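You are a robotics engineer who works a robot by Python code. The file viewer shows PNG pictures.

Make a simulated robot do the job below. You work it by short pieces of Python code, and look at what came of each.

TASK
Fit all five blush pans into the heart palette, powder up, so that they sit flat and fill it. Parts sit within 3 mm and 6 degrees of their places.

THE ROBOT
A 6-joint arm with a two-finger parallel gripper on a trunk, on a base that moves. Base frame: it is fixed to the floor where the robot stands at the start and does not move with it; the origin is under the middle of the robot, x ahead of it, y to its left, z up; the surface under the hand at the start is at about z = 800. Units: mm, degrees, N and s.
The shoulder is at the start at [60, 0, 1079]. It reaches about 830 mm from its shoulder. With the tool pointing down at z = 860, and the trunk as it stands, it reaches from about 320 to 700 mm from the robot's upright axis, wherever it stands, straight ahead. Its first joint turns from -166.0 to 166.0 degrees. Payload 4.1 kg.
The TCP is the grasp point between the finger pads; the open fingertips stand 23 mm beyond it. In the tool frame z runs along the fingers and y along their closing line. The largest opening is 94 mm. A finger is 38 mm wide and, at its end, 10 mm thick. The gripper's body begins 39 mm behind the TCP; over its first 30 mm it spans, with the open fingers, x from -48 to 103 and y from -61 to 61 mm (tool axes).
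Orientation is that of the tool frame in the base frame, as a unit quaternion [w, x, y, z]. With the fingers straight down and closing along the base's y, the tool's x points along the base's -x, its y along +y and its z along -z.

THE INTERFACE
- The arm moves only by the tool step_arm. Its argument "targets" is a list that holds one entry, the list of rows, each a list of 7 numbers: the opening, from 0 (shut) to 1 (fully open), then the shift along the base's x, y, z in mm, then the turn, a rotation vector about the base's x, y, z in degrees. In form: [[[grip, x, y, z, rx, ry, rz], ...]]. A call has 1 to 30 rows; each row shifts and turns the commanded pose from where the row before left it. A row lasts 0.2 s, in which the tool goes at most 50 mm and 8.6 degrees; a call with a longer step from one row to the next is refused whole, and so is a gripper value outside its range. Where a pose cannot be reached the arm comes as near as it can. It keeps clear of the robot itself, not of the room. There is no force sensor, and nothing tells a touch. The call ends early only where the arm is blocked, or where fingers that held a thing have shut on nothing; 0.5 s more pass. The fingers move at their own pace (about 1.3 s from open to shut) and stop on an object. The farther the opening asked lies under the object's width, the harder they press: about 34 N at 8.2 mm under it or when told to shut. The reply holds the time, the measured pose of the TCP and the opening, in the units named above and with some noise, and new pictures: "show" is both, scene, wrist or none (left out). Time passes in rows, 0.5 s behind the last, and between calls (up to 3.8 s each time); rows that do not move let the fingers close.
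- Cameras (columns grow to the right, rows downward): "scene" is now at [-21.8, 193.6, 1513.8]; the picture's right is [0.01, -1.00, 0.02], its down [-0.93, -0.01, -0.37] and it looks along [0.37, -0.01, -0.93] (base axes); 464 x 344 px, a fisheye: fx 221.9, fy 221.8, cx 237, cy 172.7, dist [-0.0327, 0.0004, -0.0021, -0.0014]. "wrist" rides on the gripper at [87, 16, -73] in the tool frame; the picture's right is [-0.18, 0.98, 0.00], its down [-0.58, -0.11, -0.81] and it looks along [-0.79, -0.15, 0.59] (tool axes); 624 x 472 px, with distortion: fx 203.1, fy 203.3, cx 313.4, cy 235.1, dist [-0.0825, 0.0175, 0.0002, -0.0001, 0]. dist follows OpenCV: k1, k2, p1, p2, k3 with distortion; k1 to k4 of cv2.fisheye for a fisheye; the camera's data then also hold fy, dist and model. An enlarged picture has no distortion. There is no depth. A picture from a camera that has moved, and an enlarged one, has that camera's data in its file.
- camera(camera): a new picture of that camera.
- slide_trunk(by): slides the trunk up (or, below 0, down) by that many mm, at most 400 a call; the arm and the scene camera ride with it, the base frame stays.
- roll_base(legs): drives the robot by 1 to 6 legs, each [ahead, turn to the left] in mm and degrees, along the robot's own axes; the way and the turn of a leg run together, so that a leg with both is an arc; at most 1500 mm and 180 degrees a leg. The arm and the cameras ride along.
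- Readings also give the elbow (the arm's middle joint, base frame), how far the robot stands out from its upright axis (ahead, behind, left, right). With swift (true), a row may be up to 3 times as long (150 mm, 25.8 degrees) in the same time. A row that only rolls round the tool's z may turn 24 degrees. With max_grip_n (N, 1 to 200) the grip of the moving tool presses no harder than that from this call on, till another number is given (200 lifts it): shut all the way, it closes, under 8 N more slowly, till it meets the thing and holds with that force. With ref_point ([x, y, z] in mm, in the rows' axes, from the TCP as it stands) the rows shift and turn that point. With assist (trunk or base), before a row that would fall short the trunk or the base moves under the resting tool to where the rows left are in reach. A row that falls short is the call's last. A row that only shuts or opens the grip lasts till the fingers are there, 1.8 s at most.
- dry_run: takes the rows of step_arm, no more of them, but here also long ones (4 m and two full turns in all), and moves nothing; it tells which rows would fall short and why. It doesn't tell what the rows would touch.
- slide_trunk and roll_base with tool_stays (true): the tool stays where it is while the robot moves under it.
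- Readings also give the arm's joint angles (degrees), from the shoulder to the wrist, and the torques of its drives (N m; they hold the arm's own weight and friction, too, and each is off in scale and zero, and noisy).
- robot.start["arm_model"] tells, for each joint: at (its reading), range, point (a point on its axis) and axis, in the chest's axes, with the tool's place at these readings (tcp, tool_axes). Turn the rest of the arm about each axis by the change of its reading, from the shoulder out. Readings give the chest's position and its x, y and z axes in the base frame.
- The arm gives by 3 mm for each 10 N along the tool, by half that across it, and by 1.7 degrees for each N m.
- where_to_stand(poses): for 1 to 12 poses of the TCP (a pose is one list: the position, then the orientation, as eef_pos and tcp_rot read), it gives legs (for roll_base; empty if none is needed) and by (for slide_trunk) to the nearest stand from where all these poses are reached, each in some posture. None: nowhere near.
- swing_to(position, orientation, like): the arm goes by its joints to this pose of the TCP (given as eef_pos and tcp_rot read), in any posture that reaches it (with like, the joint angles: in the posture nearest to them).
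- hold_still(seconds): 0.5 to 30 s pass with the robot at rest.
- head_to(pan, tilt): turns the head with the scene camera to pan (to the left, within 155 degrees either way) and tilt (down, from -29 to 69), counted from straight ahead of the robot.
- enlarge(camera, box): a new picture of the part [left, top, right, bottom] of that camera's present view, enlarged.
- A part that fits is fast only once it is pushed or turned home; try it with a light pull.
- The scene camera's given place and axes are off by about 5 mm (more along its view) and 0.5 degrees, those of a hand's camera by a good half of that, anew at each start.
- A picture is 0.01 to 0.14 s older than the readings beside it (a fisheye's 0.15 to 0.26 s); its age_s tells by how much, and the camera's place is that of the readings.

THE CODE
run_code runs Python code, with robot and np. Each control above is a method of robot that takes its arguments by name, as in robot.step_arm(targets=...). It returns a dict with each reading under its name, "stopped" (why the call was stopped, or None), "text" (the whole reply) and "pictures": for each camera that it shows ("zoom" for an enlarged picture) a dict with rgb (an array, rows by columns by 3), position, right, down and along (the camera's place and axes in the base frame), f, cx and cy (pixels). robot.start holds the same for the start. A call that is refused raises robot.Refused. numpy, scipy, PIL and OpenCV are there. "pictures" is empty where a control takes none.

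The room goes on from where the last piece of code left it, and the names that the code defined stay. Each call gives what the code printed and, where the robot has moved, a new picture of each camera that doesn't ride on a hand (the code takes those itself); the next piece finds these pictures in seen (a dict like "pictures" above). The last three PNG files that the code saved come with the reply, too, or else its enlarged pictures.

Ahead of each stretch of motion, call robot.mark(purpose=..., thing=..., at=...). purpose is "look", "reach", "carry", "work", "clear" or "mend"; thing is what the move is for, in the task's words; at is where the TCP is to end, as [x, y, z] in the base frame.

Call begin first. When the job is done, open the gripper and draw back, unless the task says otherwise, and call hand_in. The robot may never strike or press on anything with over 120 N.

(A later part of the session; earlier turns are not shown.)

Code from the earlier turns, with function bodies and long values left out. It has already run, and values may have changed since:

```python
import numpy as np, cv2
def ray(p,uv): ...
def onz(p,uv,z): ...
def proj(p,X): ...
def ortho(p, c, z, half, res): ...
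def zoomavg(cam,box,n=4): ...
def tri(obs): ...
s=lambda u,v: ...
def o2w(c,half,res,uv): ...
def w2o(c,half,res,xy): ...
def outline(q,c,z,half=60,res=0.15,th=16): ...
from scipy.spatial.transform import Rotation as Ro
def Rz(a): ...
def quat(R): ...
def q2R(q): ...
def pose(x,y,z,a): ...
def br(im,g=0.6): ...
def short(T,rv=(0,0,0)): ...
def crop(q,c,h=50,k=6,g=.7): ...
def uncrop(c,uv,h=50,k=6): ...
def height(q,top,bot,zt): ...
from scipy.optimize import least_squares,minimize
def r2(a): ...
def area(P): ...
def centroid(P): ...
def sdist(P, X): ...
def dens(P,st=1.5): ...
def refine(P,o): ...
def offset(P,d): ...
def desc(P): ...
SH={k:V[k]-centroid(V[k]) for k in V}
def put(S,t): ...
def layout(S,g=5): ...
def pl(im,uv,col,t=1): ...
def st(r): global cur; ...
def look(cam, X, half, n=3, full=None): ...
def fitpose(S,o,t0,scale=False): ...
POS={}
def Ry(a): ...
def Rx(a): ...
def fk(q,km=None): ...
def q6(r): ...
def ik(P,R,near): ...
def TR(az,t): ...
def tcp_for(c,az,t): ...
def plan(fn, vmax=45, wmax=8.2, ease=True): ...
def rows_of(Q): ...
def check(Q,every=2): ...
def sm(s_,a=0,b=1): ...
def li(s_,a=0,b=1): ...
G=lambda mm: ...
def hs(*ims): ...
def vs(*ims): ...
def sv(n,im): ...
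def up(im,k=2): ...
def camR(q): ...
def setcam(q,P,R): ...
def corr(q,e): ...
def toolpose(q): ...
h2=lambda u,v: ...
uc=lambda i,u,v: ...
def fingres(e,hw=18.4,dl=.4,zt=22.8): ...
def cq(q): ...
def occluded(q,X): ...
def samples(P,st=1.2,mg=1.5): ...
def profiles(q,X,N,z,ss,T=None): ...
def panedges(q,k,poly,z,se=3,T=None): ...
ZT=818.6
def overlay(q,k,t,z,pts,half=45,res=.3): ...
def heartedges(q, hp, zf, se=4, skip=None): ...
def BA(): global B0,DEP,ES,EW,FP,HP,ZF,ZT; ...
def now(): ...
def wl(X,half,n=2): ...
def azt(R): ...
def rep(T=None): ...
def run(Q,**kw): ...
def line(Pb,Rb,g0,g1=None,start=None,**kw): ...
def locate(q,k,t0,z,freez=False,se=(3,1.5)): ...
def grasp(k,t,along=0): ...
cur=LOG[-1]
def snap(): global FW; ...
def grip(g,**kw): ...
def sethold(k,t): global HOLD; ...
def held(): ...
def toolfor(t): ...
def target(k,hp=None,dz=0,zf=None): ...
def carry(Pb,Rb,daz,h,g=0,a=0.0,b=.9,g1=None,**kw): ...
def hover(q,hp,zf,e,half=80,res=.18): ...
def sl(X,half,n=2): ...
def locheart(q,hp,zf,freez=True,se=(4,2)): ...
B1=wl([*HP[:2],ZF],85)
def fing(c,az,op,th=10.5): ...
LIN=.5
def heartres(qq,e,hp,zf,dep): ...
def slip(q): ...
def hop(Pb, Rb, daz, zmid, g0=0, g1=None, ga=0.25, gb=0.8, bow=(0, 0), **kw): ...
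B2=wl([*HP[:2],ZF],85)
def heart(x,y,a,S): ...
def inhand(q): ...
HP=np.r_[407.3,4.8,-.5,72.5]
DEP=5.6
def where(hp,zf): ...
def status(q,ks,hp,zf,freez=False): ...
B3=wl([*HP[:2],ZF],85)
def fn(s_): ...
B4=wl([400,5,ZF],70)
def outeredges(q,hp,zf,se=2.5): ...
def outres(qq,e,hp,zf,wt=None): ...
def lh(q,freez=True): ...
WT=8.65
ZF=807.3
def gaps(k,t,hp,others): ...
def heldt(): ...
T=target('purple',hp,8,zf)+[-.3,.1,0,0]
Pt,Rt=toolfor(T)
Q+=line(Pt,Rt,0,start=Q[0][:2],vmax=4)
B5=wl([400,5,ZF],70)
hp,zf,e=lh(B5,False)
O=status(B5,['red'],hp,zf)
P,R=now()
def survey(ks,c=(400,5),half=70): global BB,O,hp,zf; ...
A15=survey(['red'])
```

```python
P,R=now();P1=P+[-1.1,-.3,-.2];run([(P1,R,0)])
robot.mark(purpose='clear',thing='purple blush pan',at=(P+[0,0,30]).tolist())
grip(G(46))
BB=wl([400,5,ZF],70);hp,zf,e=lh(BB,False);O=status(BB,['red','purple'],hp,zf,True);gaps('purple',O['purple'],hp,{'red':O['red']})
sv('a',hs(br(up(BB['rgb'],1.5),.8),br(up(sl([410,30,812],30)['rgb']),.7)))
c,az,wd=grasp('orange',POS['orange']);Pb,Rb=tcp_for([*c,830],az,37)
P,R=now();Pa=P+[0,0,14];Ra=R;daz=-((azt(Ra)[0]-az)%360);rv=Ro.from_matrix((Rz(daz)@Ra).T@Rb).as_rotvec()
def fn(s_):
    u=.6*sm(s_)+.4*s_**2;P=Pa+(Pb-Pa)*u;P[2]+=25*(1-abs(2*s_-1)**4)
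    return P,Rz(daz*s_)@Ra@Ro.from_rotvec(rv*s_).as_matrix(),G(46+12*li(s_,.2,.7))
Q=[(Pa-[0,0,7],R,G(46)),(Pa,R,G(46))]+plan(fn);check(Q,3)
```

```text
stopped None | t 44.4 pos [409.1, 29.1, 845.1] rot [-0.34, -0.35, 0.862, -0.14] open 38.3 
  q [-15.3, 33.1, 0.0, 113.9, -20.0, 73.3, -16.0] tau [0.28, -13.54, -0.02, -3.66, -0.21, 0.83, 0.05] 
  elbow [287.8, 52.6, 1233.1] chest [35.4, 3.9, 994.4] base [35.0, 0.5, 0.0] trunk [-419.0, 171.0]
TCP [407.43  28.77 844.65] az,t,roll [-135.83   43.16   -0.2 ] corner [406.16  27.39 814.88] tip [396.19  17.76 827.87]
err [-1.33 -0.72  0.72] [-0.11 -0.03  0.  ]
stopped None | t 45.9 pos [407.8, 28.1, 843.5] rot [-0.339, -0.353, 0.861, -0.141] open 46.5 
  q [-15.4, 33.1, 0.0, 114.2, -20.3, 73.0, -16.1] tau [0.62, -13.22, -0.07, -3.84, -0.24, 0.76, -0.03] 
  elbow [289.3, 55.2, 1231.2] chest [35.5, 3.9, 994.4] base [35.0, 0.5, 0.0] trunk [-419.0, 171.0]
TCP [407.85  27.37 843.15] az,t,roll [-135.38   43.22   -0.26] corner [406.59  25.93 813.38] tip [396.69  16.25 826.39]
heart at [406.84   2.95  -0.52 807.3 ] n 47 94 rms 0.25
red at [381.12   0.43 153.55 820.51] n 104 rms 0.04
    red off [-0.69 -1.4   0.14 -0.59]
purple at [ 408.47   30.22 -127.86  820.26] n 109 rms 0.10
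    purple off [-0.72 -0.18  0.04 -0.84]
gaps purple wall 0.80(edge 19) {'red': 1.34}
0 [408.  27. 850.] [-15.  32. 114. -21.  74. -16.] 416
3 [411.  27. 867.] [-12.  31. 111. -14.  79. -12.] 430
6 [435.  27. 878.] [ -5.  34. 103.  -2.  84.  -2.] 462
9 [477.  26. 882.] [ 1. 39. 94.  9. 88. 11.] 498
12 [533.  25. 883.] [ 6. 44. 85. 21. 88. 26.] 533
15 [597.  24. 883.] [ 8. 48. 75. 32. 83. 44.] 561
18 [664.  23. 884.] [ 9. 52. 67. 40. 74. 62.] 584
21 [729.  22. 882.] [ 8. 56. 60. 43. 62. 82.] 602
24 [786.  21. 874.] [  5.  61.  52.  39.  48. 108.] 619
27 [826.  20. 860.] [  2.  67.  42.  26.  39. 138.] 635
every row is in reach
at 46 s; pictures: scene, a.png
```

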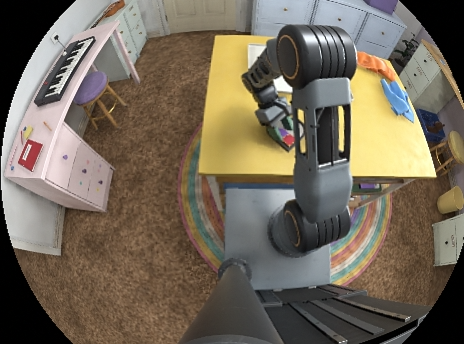

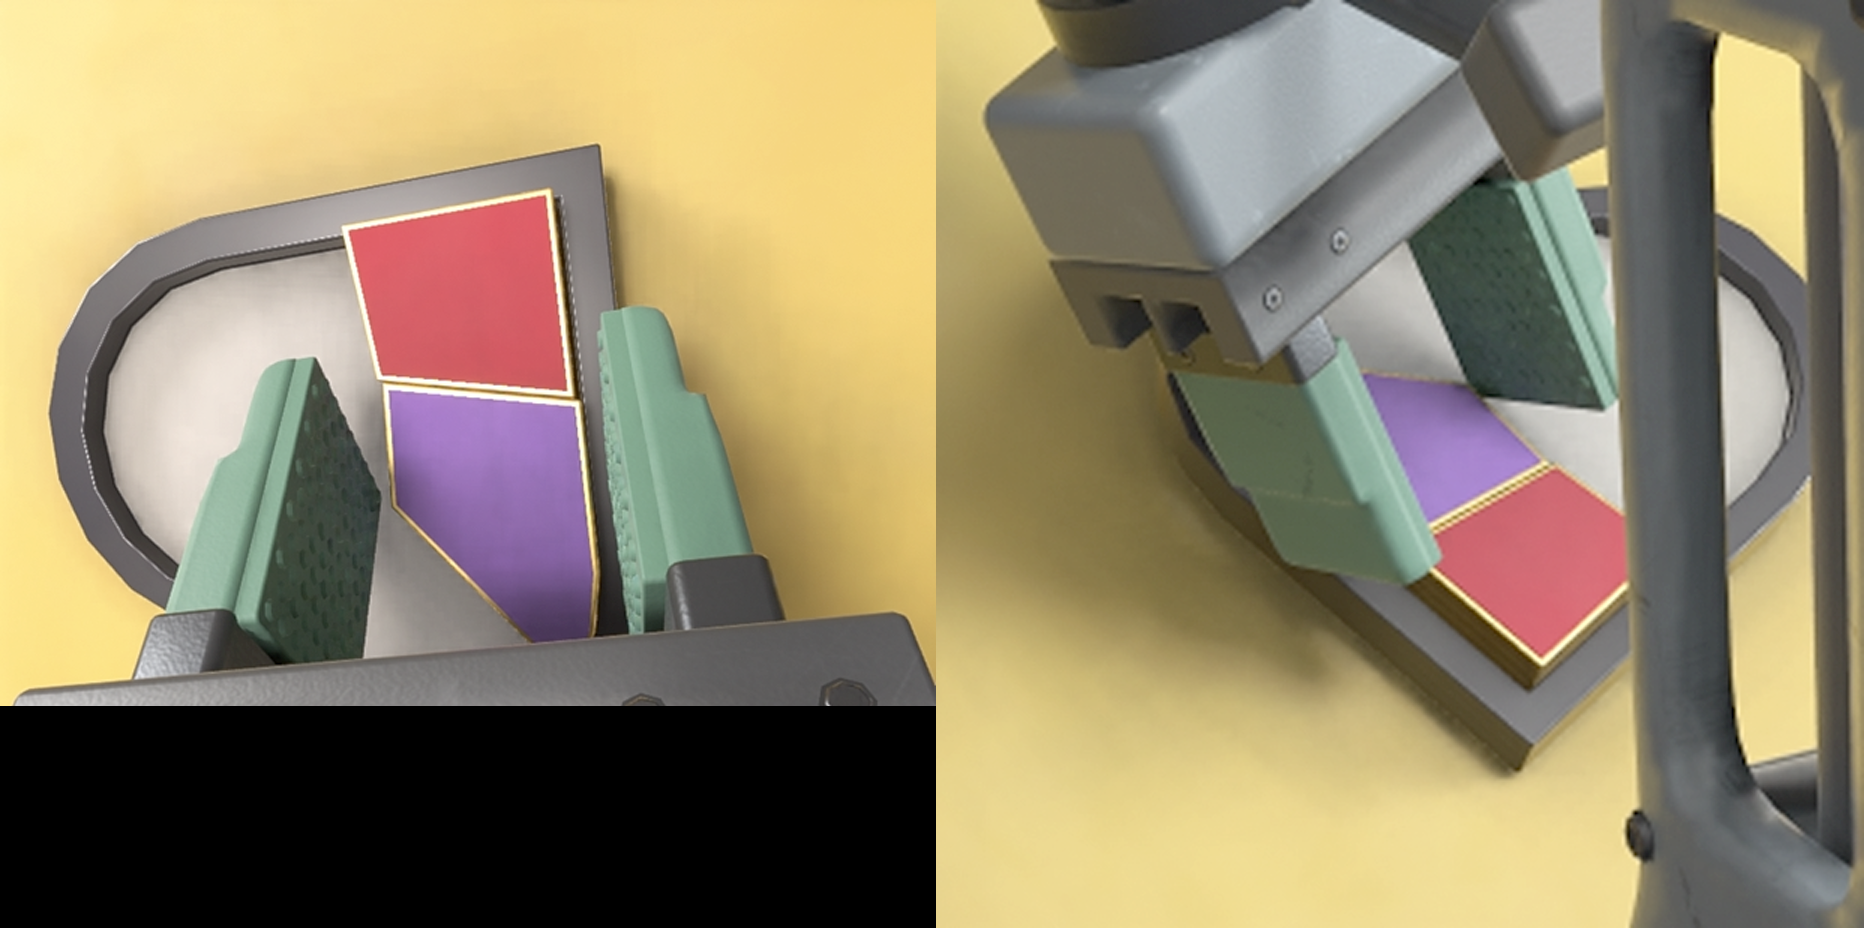

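```python
def tcp_for(c,az,t):
    R=TR(az,t);return np.array(c,float)-R@np.array([-19*np.sign(t),0,23.]),R
c,az,wd=grasp('orange',POS['orange']);Pb,Rb=tcp_for([*c,831],az+180,-35)
print(ik(*tcp_for([445,-10,814],az+180-70,-35),np.array([0,0,0,-60,40,120])))
P,R=now();Pa=P+[0,0,14];a0,t0_,_=azt(R);a0%=360
def fn(s_):
    u=sm(s_);P=Pa+(Pb-Pa)*u;P[2]+=25*(1-abs(2*s_-1)**3)
    return P,TR(a0+(az+180-a0)*u,t0_+(-35-t0_)*u),G(46+12*li(s_,.25,.7))
Q=[(Pa-[0,0,7],R,G(46)),(Pa,R,G(46))]+plan(fn);check(Q,2)
assert 'every row' in robot.dry_run(targets=[rows_of(Q)])['text']
robot.mark(purpose='reach',thing='orange blush pan',at=(Pb-[0,0,23]).tolist());run(Q)
A16=wl([*POS['orange'][:2],ZT],42);t,e=locate(A16,'orange',POS['orange'],ZT,True,se=(5,3,1.5));t2,e2=locate(A16,'orange',t[:3],ZT)
Zh=sl([410,5,812],75,3);hps,zfs,eh=lh(Zh,False);status(Zh,['red','purple'],hps,zfs)
sv('a',hs(A16['rgb'],overlay(A16,'orange',t,t[3],e,45,.15),up(Zh['rgb'],1.4)))
```

```text
(array([-11.75,  16.12, 141.  , -86.19,  28.9 , 137.45]), np.float64(287.48325732094696))
0 [408.  27. 850.] [-15.  32. 114. -21.  74. -16.] 416
2 [426.  27. 872.] [-14.  30. 112. -19.  75. -19.] 428
4 [511.  26. 882.] [ -8.  33.  99. -13.  70. -25.] 481
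6 [596.  24. 884.] [ -4.  38.  86.  -5.  63. -29.] 529
8 [681.  23. 884.] [ -1.  46.  72.   5.  55. -33.] 571
10 [766.  22. 882.] [  1.  56.  56.  15.  48. -37.] 612
12 [827.  21. 861.] [  2.  69.  38.  22.  43. -39.] 641
every row is in reach
stopped None | t 49.1 pos [826.1, 21.0, 859.5] rot [0.292, -0.203, 0.932, 0.065] open 58.2 
  q [2.1, 69.8, 0.0, 37.0, 22.1, 43.7, -38.6] tau [-0.2, -22.27, 0.0, -7.53, 0.35, -0.46, 0.05] 
  elbow [403.9, -12.8, 1064.5] chest [35.7, 1.9, 994.3] base [35.1, 0.5, 0.0] trunk [-419.0, 171.0]
TCP [826.07  21.44 861.98] az,t,roll [-155.45  -34.89    0.17] corner [852.2   33.41 853.98] tip [838.01  26.96 843.11]
err [-0.74  0.62  1.24] [ 0.11  0.17 -0.  ]
orange at [825.67  18.02   0.05 819.09] n 136 rms 0.13
orange at [826.49  18.21   0.04 818.75] n 136 rms 1.76
Traceback (most recent call last):
  File "code48", line 14, in <module>
    Zh=sl([410,5,812],75,3);hps,zfs,eh=lh(Zh,False);status(Zh,['red','purple'],hps,zfs)
                                       ~~^^^^^^^^^^
  File "code43", line 21, in lh
    h_=np.r_[v[:3],HP[3]];e=heartedges(q,h_,v[3],s_);eo=outeredges(q,h_,v[3],s_)
                            ~~~~~~~~~~^^^^^^^^^^^^^^
  File "code23", line 16, in heartedges
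    j=j-12+np.argmax(a[j-12:j+13,0]<(hi[0]+lo[0])/2)
           ~~~~~~~~~^^^^^^^^^^^^^^^^^^^^^^^^^^^^^^^^
ValueError: attempt to get argmax of an empty sequence
at 49 s; pictures: scene, 304_zoom.png, 305_zoom.png, 306_zoom.png
```

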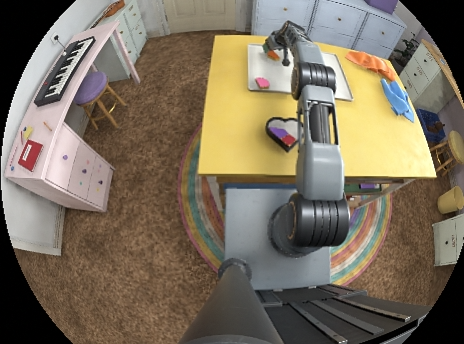

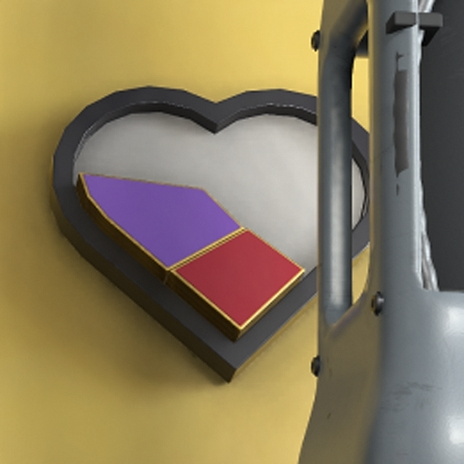

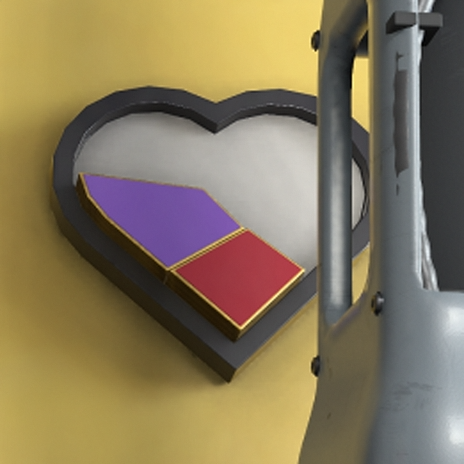

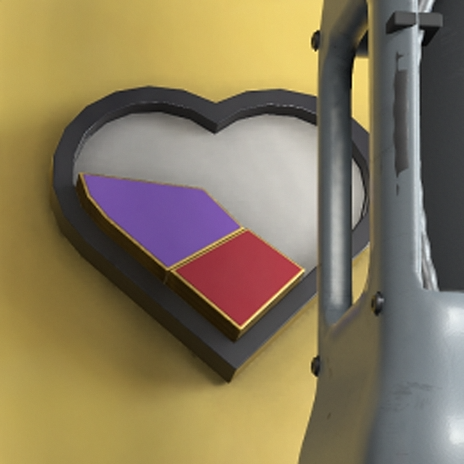

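```python
def heartedges(q,hp,zf,se=4):
    Hh=offset(heart(*hp),-LIN);X,N=samples(Hh,2.,2.);c=cq(q)['position']
    sh=np.minimum(0,((X-c[:2])*N).sum(1)*DEP/(c[2]-zf-DEP)+LIN);X=X+N*sh[:,None]
    ss=np.arange(-se-1,se+1,.05);pr,uv,W=profiles(q,X,N,zf,ss);out=[];ws=[]
    for a,u,w_ in zip(pr,uv,W):
        if np.isnan(a).any(): continue
        ref=a[:20].mean(0)
        if np.hypot(*ref[1:])>13 or ref[0]<30: continue
        g=np.convolve(-np.gradient(a[:,0]),np.ones(7)/7,'same');j=20+g[20:-20].argmax()
        hi,lo=a[j-20:j-10].mean(0),a[j+10:j+20].mean(0)
        if hi[0]-lo[0]<14 or np.hypot(*lo[1:])>13 or np.hypot(*hi[1:])>13: continue
        j=j-12+np.argmax(a[j-12:j+13,0]<(hi[0]+lo[0])/2)
        out.append(u[j]);ws.append(w_[j])
    if not out: return np.zeros((0,2))
    return np.array(out)[~occluded(q,np.array(ws))]
hps,zfs,eh=lh(Zh,False);OS=status(Zh,['red','purple'],hps,zfs)
Zo=sl([*POS['orange'][:2],825],60,2);locate(Zo,'orange',POS['orange'],ZT)
sv('a',hs(up(A16['rgb']),overlay(A16,'orange',t,t[3],e,45,.15)));sv('b',up(Zo['rgb'],1.5))
```

```text
heart at [407.47   4.25  -0.36 807.3 ] n 70 54 rms 0.43
red at [382.37   1.93 153.54 821.1 ] n 104 rms 0.04
    red off [-0.07 -1.13 -0.02 -0.  ]
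purple at [ 409.5    31.52 -127.9   821.1 ] n 123 rms 0.07
    purple off [-0.25 -0.2  -0.15 -0.  ]
orange at [825.97  16.51   0.05 818.06] n 109 rms 0.20
at 49 s; pictures: a.png, b.png
```

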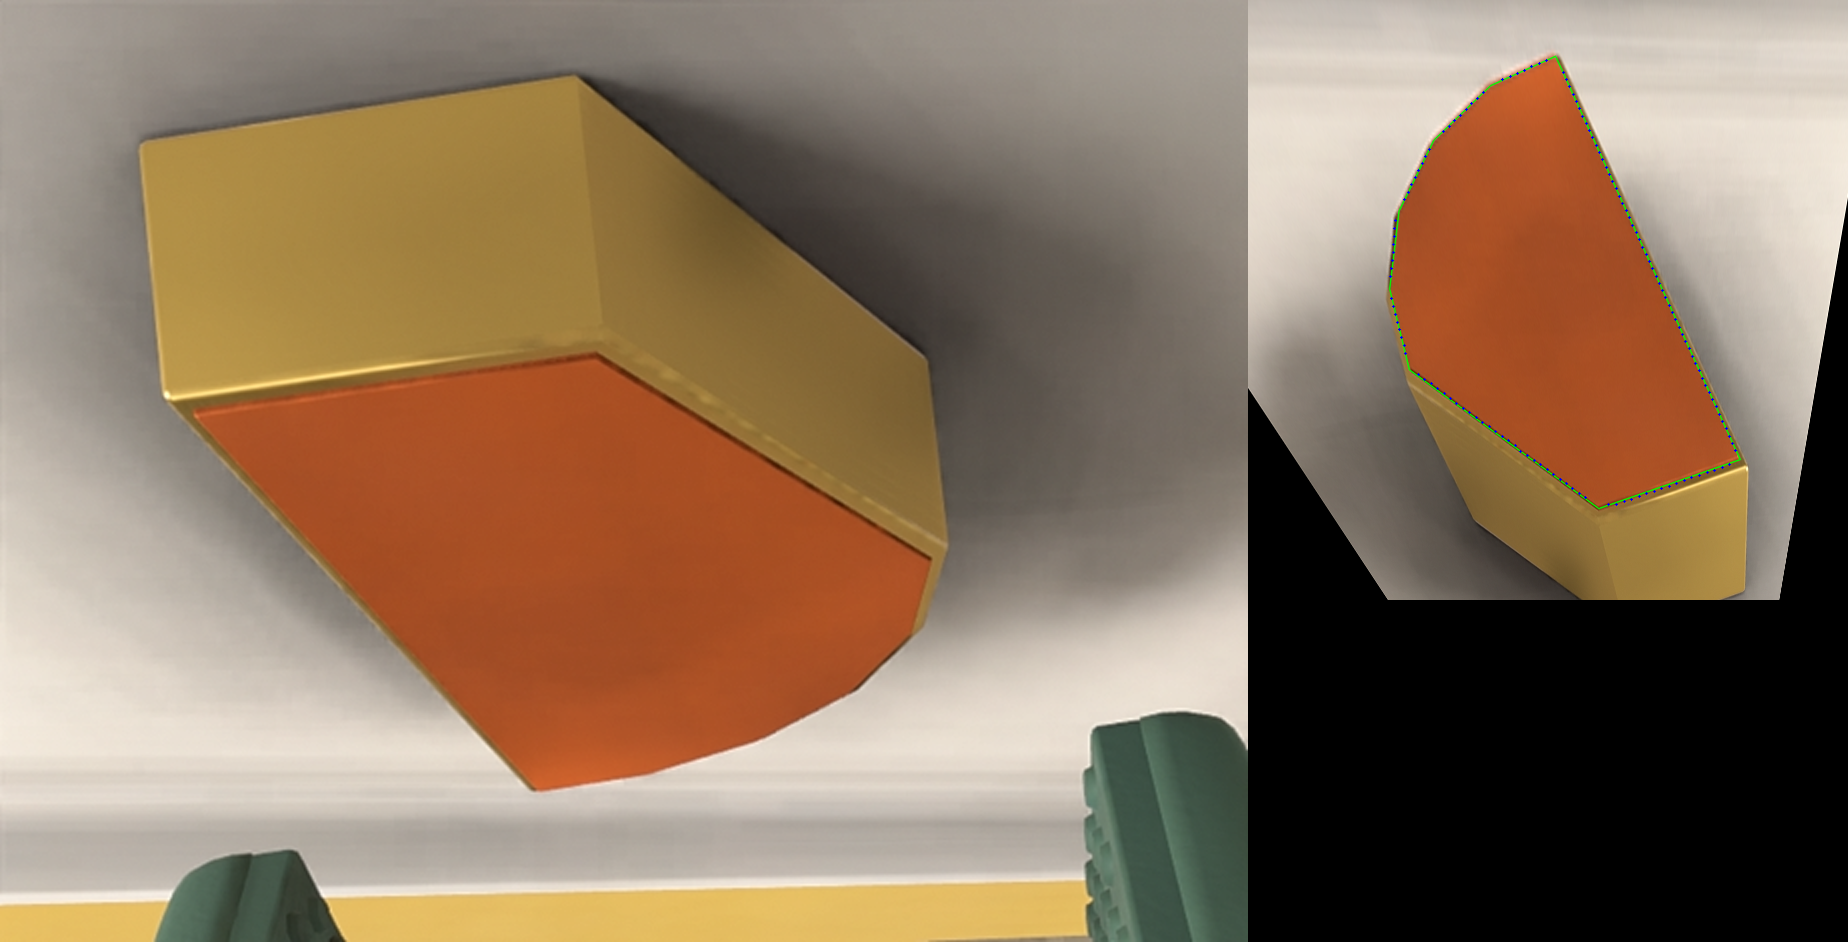

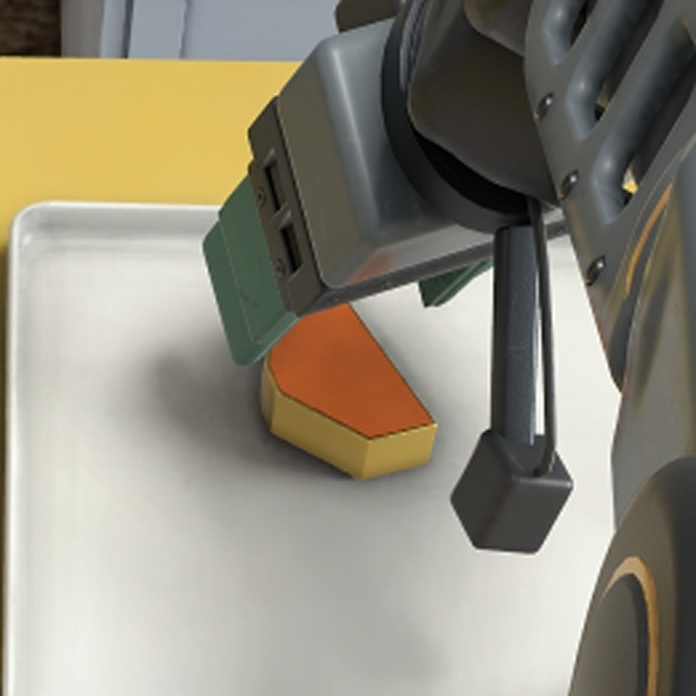

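```python
def cornerfit(q,k,obs,t0,pr=True):
    Po=offset(SH[k],.75)
    def f(v):
        P_=put(Po,v);X=np.array([[*P_[i],v[3]-.35-(0 if top else v[4])] for i,top,_ in obs])
        return np.r_[(proj(cq(q),X)-np.array([o[2] for o in obs])).ravel(),(v[4]-14)*.3]
    r=least_squares(f,np.r_[t0,14]);print('corners',r.x,'px rms %.2f'%r.fun.std());return r.x
tc=cornerfit(A16,'orange',[(7,0,h2(139,142)),(7,1,h2(164,400)),(6,0,h2(577,73)),(6,1,h2(604,335)),(5,0,h2(928,358)),(5,1,h2(948,545))],t)
tt=(t+tc[:4])/2
c,az,wd=grasp('orange',tt,0);Pb,Rb=tcp_for([*c,tt[3]-.35-10.8],az+180,-35.5)
run(line(Pb,Rb,G(58),G(53),vmax=9))
A17=wl([*t[:2],ZT-5],42);t,e=locate(A17,'orange',t[:3],ZT,True,se=(5,3,1.5));print(grasp('orange',t,0))
P,R=now();print('low corner',P+R@[19,0,23])
sv('a',hs(up(A17['rgb']),overlay(A17,'orange',t,t[3],e,45,.15)))
```

```text
corners [824.56  18.06   0.25 819.56  14.1 ] px rms 1.27
stopped None | t 50.4 pos [824.6, 21.6, 836.8] rot [0.299, -0.206, 0.93, 0.066] open 52.7 
  q [2.4, 71.3, 0.0, 38.7, 24.6, 40.4, -41.9] tau [0.43, -22.17, -0.14, -7.76, 0.4, -0.38, 0.07] 
  elbow [404.5, -14.9, 1055.7] chest [34.8, 4.0, 994.2] base [35.1, 0.5, 0.0] trunk [-419.0, 171.0]
TCP [823.98  20.81 836.2 ] az,t,roll [-155.11  -35.54    0.05] corner [850.13  32.95 828.53] tip [836.1   26.45 817.48]
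err [-0.68 -0.89 -1.74] [ 0.06 -0.02  0.19]
orange at [825.51  17.85   0.19 817.57] n 136 rms 0.28
(array([823.13,  20.63]), np.float64(24.73808290265716), np.float64(41.16935516640523))
low corner [822.07  19.96 806.44]
at 50 s; pictures: scene, a.png
```

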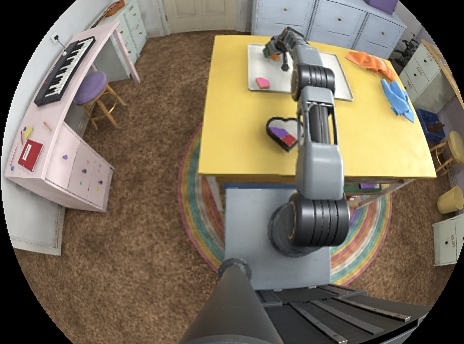

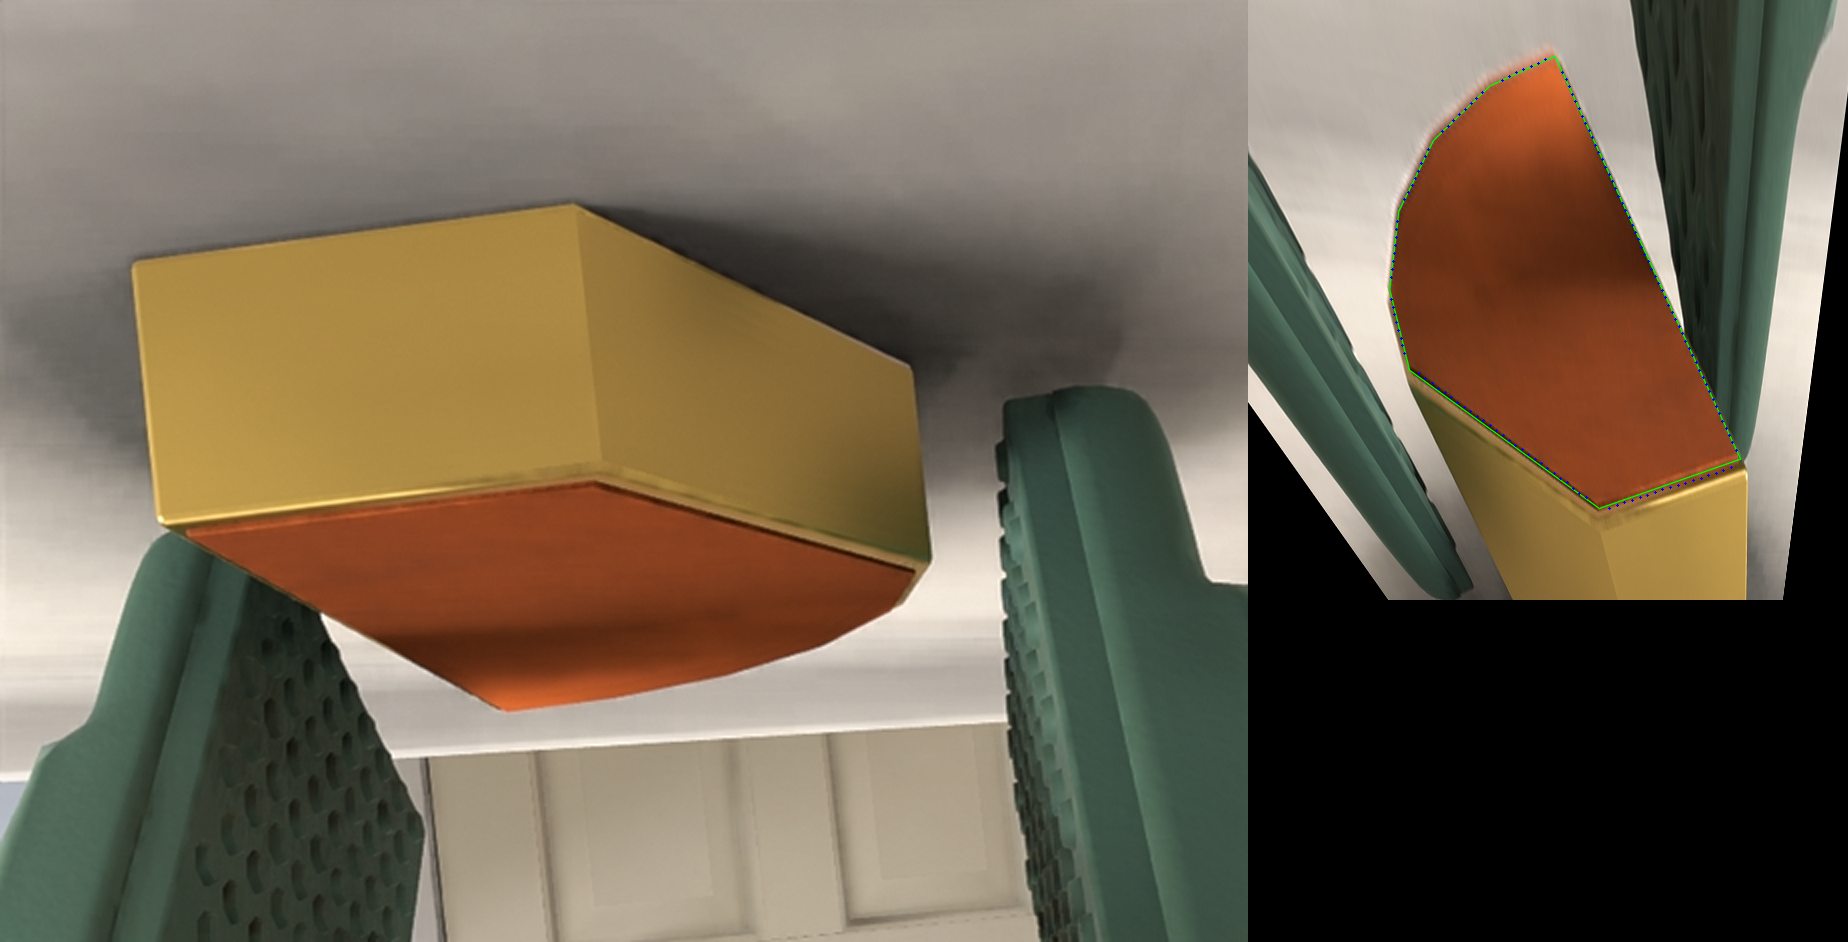

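```python
tc17=cornerfit(A17,'orange',[(7,0,h2(131,263)),(7,1,h2(158,526)),(6,0,h2(575,203)),(6,1,h2(601,471)),(5,0,h2(912,366)),(5,1,h2(932,562))],t)
grip(0)
A18=wl([*t[:2],ZT-5],42);t3,e=locate(A18,'orange',t[:3],t[3],True,se=(3,1.5))
sv('a',up(A18['rgb']))
```

```text
corners [824.18  17.78  -0.04 818.    14.15] px rms 0.77
stopped None | t 51.6 pos [824.5, 21.8, 836.9] rot [0.3, -0.206, 0.929, 0.063] open 40.5 
  q [2.3, 70.9, 0.0, 39.3, 24.6, 39.8, -42.1] tau [0.62, -21.6, 0.3, -7.74, 0.33, -0.34, 0.06] 
  elbow [400.6, -13.8, 1055.9] chest [34.9, 4.1, 994.1] base [35.1, 0.5, 0.0] trunk [-419.0, 171.0]
TCP [823.18  20.88 837.56] az,t,roll [-155.22  -35.68   -0.3 ] corner [849.38  32.93 829.96] tip [835.4   26.41 818.88]
orange at [824.63  17.05   0.   818.98] n 79 rms 0.26
at 52 s; pictures: scene, a.png
```

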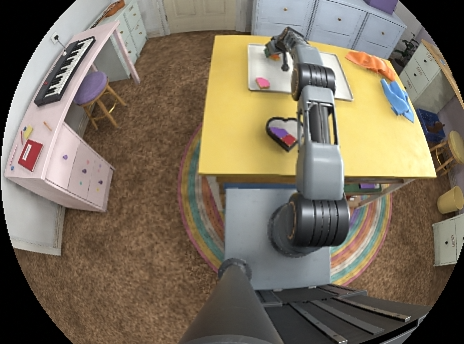

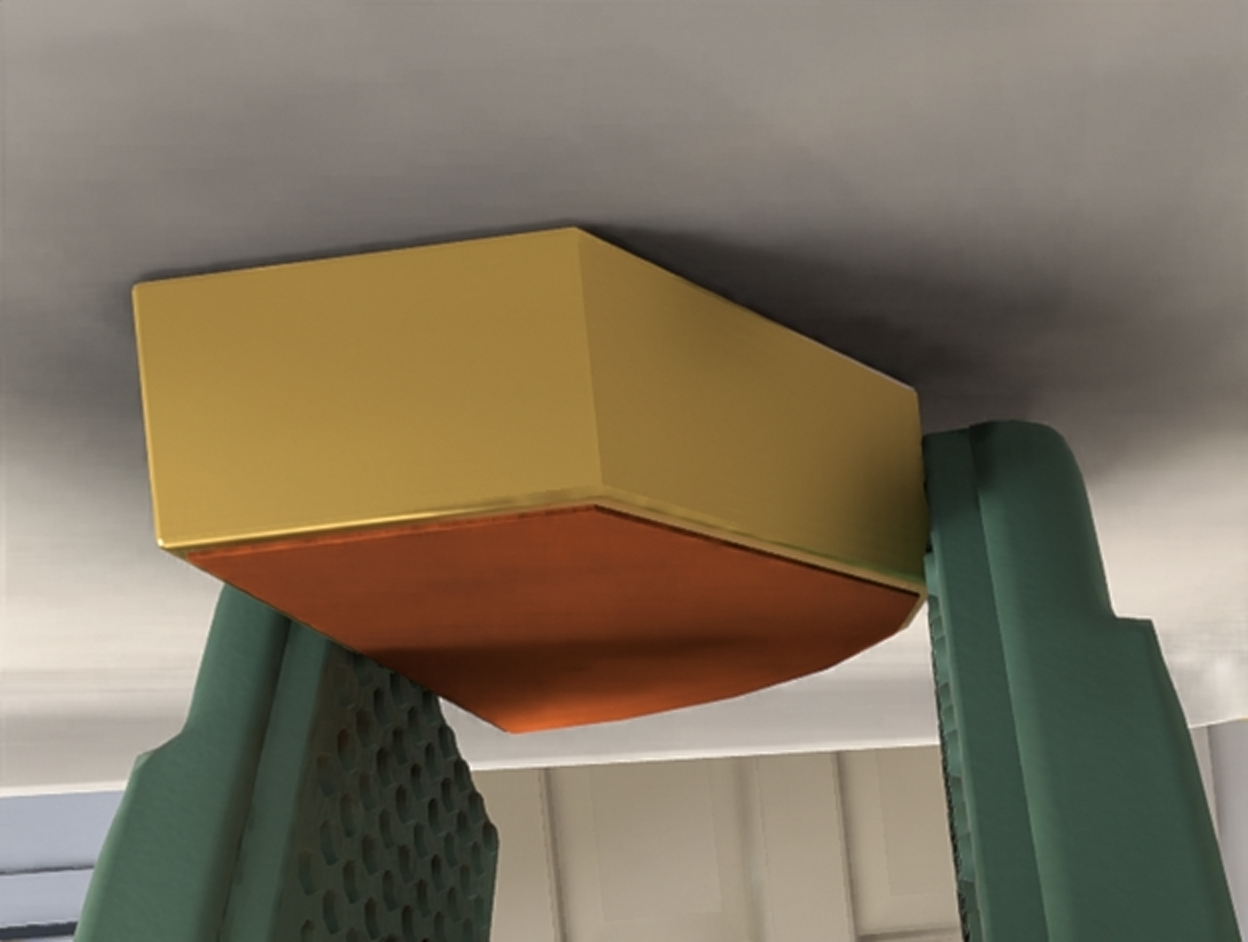

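```python
tc=cornerfit(A18,'orange',[(7,0,h2(131,285)),(7,1,h2(157,548)),(6,0,h2(577,226)),(6,1,h2(603,494)),(5,0,h2(916,389))],t3)
th=.7*tc[:4]+.3*t3;print(th);sethold('orange',th)
Pt,Rt=toolfor(target('orange',dz=18)+[.3,-.5,0,0]);print(Pt,azt(Rt))
P,R=now();Pa=P+[-4,-1,22];Ra=R;daz=(azt(Rt)[0]-azt(Ra)[0]+180)%360-180;rv=Ro.from_matrix((Rz(daz)@Ra).T@Rt).as_rotvec()
def fn(s_):
    P=Pa+(Pt-Pa)*s_;P[2]+=8*(1-abs(2*s_-1)**3);v=1-(1-s_)**1.7
    return P,Rz(daz*v)@Ra@Ro.from_rotvec(rv*v).as_matrix(),0
Q=[(P+[-1,0,10],R,0),(Pa,R,0)]+plan(fn,vmax=32,wmax=7);check(Q)
assert 'every row' in robot.dry_run(targets=[rows_of(Q)])['text']
robot.mark(purpose='carry',thing='orange blush pan',at=(Pt-[0,0,14.5]).tolist());r=run(Q)
def inhandv(q):
    return q['rgb']
A19=wl(held()[0]-[0,0,5],42);slip(A19)
BB=wl([415,5,ZF],80);hp,zf,e=lh(BB);where(hp,zf)
Bp=wl([409.5,31.5,821],32);Br=wl([382,2,821],30);O={**status(Bp,['purple'],hp,zf,True),**status(Br,['red'],hp,zf,True)};gaps('orange',heldt(),hp,O)
sv('a',hs(br(up(BB['rgb'],1.6),.8),hover(BB,hp,zf,e)));sv('b',hs(A18['rgb'],A19['rgb'],sl([440,-10,820],50)['rgb']))
```

```text
corners [823.    17.24  -0.13 819.63  14.12] px rms 0.75
[823.49  17.18  -0.09 819.43]
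[444.91 -12.61 857.23] (np.float64(134.77191661753008), np.float64(-35.67517044134284), np.float64(-0.3022223675436861))
0 [822.  21. 848.] [  2.  68.  43.  25.  39. -42.] 634
2 [807.  19. 861.] [  2.  61.  53.  23.  34. -39.] 617
4 [761.  15. 865.] [  0.  50.  74.  11.  21. -17.] 564
6 [709.  10. 866.] [ -2.  41.  90. -22.  14.  28.] 513
8 [650.   5. 866.] [ -5.  34. 104. -58.  17.  77.] 461
10 [587.  -0. 866.] [ -7.  27. 116. -71.  23. 102.] 409
12 [524.  -6. 864.] [-10.  21. 127. -76.  28. 118.] 357
14 [462. -11. 859.] [-12.  15. 138. -81.  30. 130.] 302
15 [445. -13. 857.] [-12.  13. 141. -83.  30. 133.] 285
every row is in reach
stopped None | t 55.2 pos [446.6, -11.7, 859.2] rot [0.284, 0.365, 0.879, -0.117] open 40.5 
  q [-11.5, 13.1, 0.0, 141.2, -82.5, 29.3, 132.5] tau [0.64, -8.74, 0.15, -4.65, -0.15, 0.54, 0.02] 
  elbow [201.7, 19.0, 1284.4] chest [34.7, 4.2, 994.2] base [35.0, 0.5, 0.0] trunk [-419.0, 171.0]
TCP [446.53 -11.93 859.04] az,t,roll [134.76 -35.71   0.02] corner [466.85 -32.42 851.46] tip [455.99 -21.46 840.37]
err [1.63 0.68 1.81] [ 0.2  -0.26 -0.01]
slip check: n 136 rms 0.43 max 0.90
heart at [406.44   4.18  -0.34 807.48] n 32 43 rms 0.40
orange off place: dx,dy,dz [ 2.82  0.77 19.61] dyaw -0.17 tilt [-0.26 -0.2 ] finger over rim 16.18
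purple at [ 407.76   32.27 -127.94  822.62] n 122 rms 0.12
    purple off [-0.94  0.62 -0.22  1.34]
red at [380.55   2.2  153.59 822.34] n 104 rms 0.06
    red off [-0.86 -0.77  0.01  1.06]
gaps orange wall -1.94(edge 8) {'purple': 2.81, 'red': 4.93}
at 55 s; pictures: scene, a.png, b.png
```

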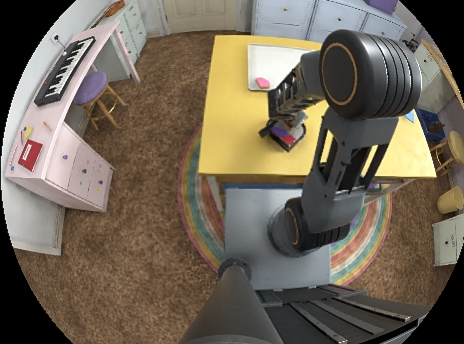

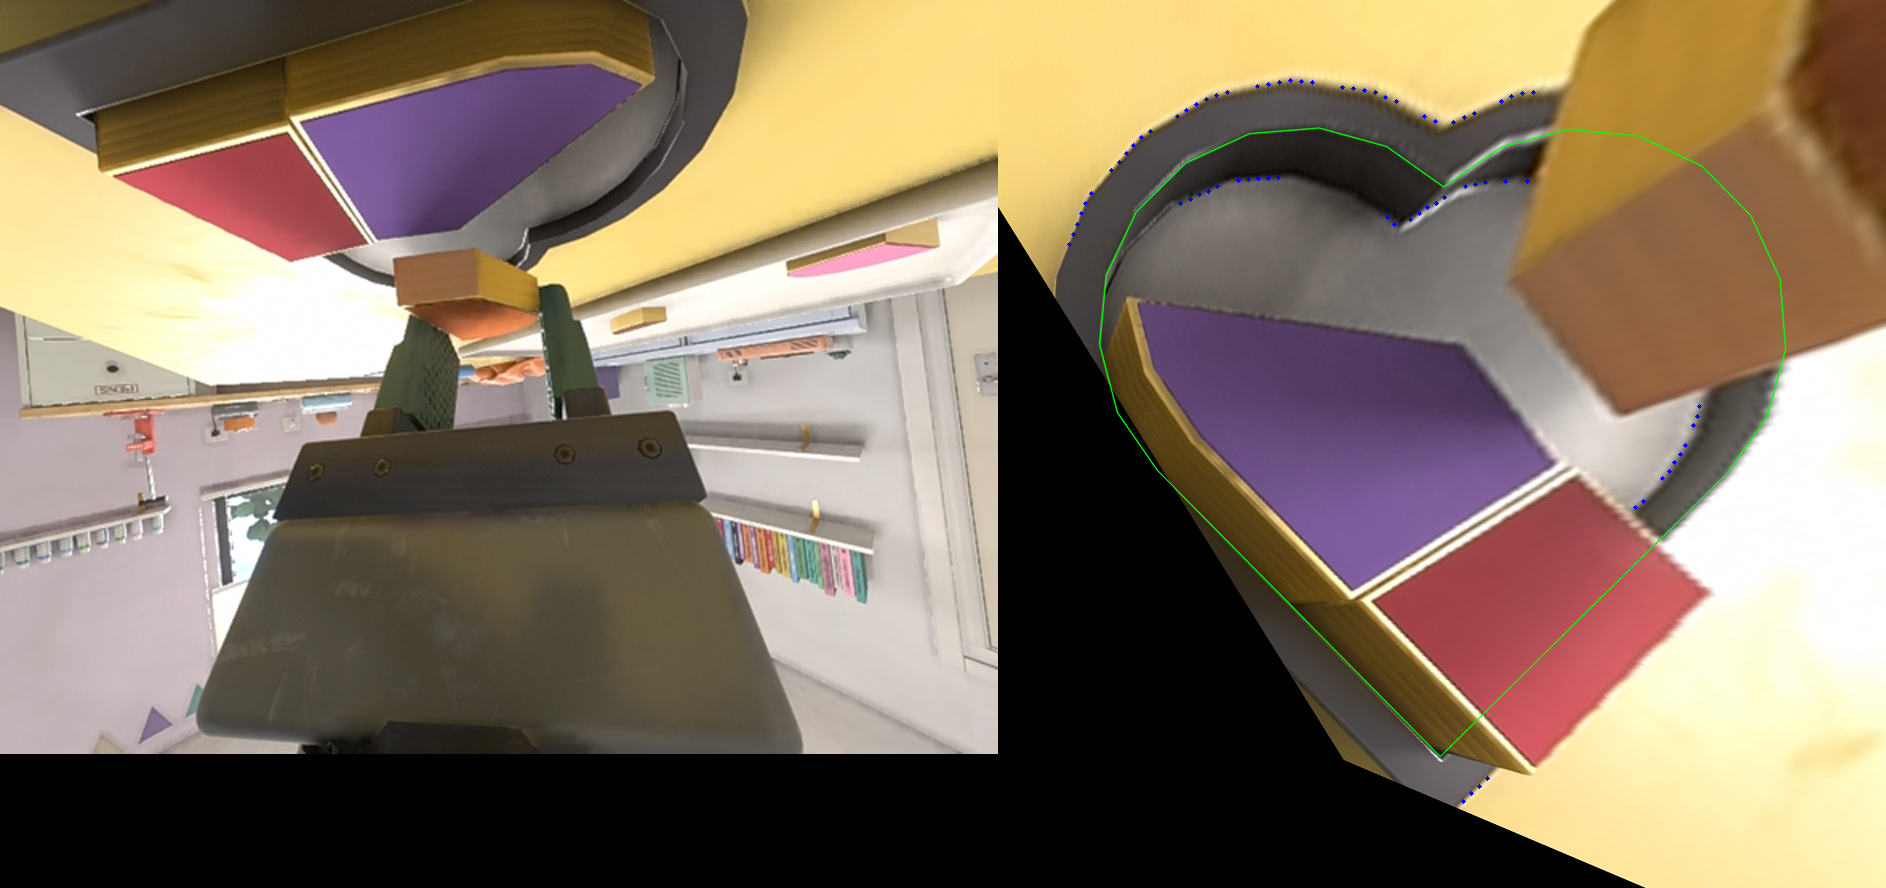

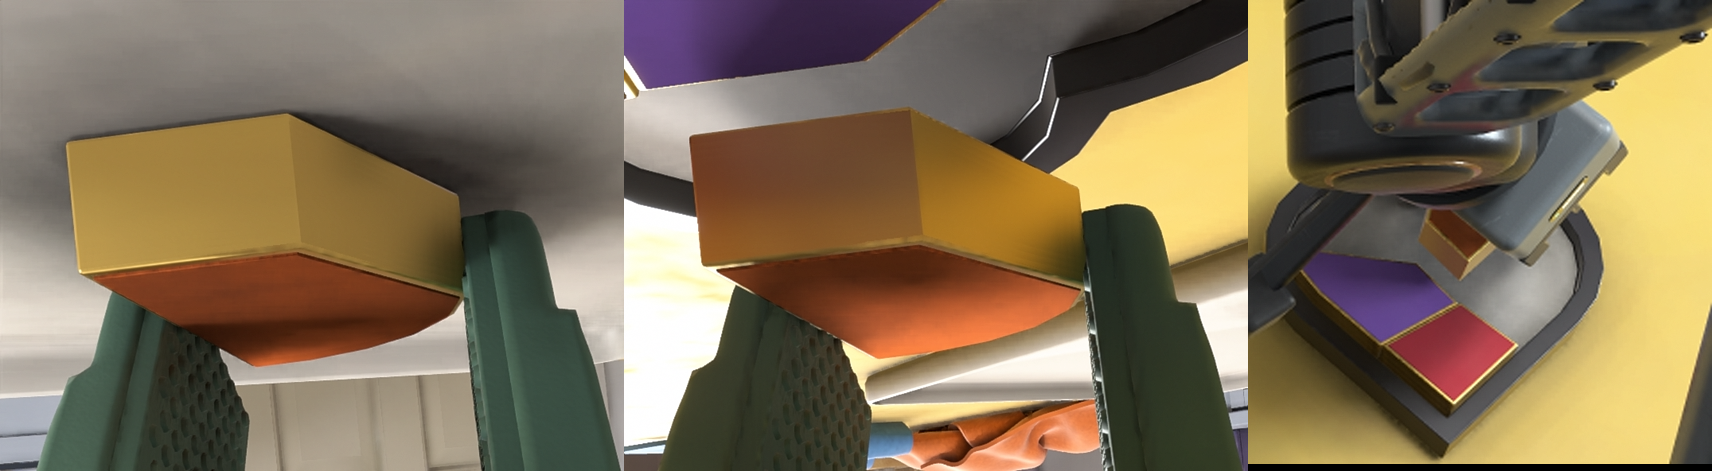

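```python
def anchor(O):
    c=[];z=[];a=[]
    for k,t in O.items():
        a.append(t[2]-OS[k][2]+hps[2]);z.append(t[3]-14.2)
    a=np.mean(a)
    for k,t in O.items(): c.append(t[:2]-r2(a-hps[2])@(OS[k][:2]-hps[:2]))
    print('anchors',np.array(c),a,z);return np.r_[np.mean(c,0),a,HP[3]],np.mean(z)
ha,za=anchor(O);hm,zm=(ha+hp)/2,(za+zf)/2;where(hm,zm)
for off in ([0,0],[.3,-.5],[0,-.7],[.5,-.7]): gaps('orange',target('orange',hps)+[*off,0,0],hps,OS)
Pt,Rt=toolfor(target('orange',hm,9,zm)+[.9,-.9,0,0]);P,R=now()
Q=[(np.r_[Pt[:2],P[2]-2],Rt,0)];Q+=line(Pt,Rt,0,start=Q[0][:2],vmax=3.5);run(Q)
def survey2():
    global hp,zf,O,BB,hm,zm,A19,Zs
    BB=zoomavg('wrist',[140,0,500,200],2);BB['cam']='w';BB['open']=cur['opening'];hp,zf,e=lh(BB)
    Bp=wl([409.5,31.5,821],32);Br=wl([382,2,821],30);O={**status(Bp,['purple'],hp,zf,True),**status(Br,['red'],hp,zf,True)}
    ha,za=anchor(O);where(hp,zf);where(ha,za);hm,zm=(ha+hp)/2,(za+zf)/2;gaps('orange',heldt(),hm,O)
    A19=wl(held()[0]-[0,0,5],42);Zs=sl([420,0,825],20,4)
survey2()
sv('a',br(up(A19['rgb']),.75));sv('b',br(up(Zs['rgb'],2.5),.75))
```

```text
anchors [[405.73   5.  ]
 [405.65   4.53]] -0.35754352328403954 [np.float64(808.4232831608741), np.float64(808.1401240670074)]
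orange off place: dx,dy,dz [ 3.19  0.48 19.21] dyaw -0.16 tilt [-0.26 -0.2 ] finger over rim 15.78
gaps orange wall 0.91(edge 10) {'red': 1.49, 'purple': 0.58}
gaps orange wall 0.81(edge 6) {'red': 1.48, 'purple': 1.16}
gaps orange wall 0.88(edge 4) {'red': 1.12, 'purple': 1.12}
gaps orange wall 0.53(edge 5) {'red': 1.56, 'purple': 1.44}
stopped None | t 56.6 pos [445.2, -13.5, 847.8] rot [0.282, 0.363, 0.88, -0.118] open 40.5 
  q [-11.3, 15.2, 0.0, 141.5, -86.7, 28.8, 136.8] tau [0.24, -9.61, 0.21, -3.87, -0.16, 0.5, 0.02] 
  elbow [212.7, 21.1, 1280.4] chest [34.7, 4.2, 994.2] base [35.0, 0.5, 0.0] trunk [-419.0, 171.0]
TCP [444.31 -13.78 847.9 ] az,t,roll [135.14 -35.57  -0.1 ] corner [464.74 -34.13 840.24] tip [453.77 -23.24 829.19]
err [-0.01 -0.54 -0.91] [ 0.22 -0.07  0.21]
heart at [406.12   3.27  -0.04 808.12] n 17 33 rms 0.21
purple at [ 407.21   31.52 -127.45  823.14] n 119 rms 0.12
    purple off [-1.04  0.78 -0.02  1.22]
red at [379.95   1.15 153.66 822.66] n 104 rms 0.15
    red off [-1.15 -0.79 -0.23  0.74]
anchors [[405.31   4.25]
 [405.04   3.59]] -0.07993181242757047 [np.float64(808.941078177832), np.float64(808.4575528866211)]
orange off place: dx,dy,dz [ 0.76 -0.36  7.84] dyaw -0.09 tilt [-0.07 -0.22] finger over rim 4.38
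orange off place: dx,dy,dz [ 1.72 -0.99  7.26] dyaw -0.06 tilt [-0.07 -0.22] finger over rim 3.79
gaps orange wall -0.11(edge 6) {'purple': 2.52, 'red': 2.91}
at 57 s; pictures: scene, a.png, b.png
```

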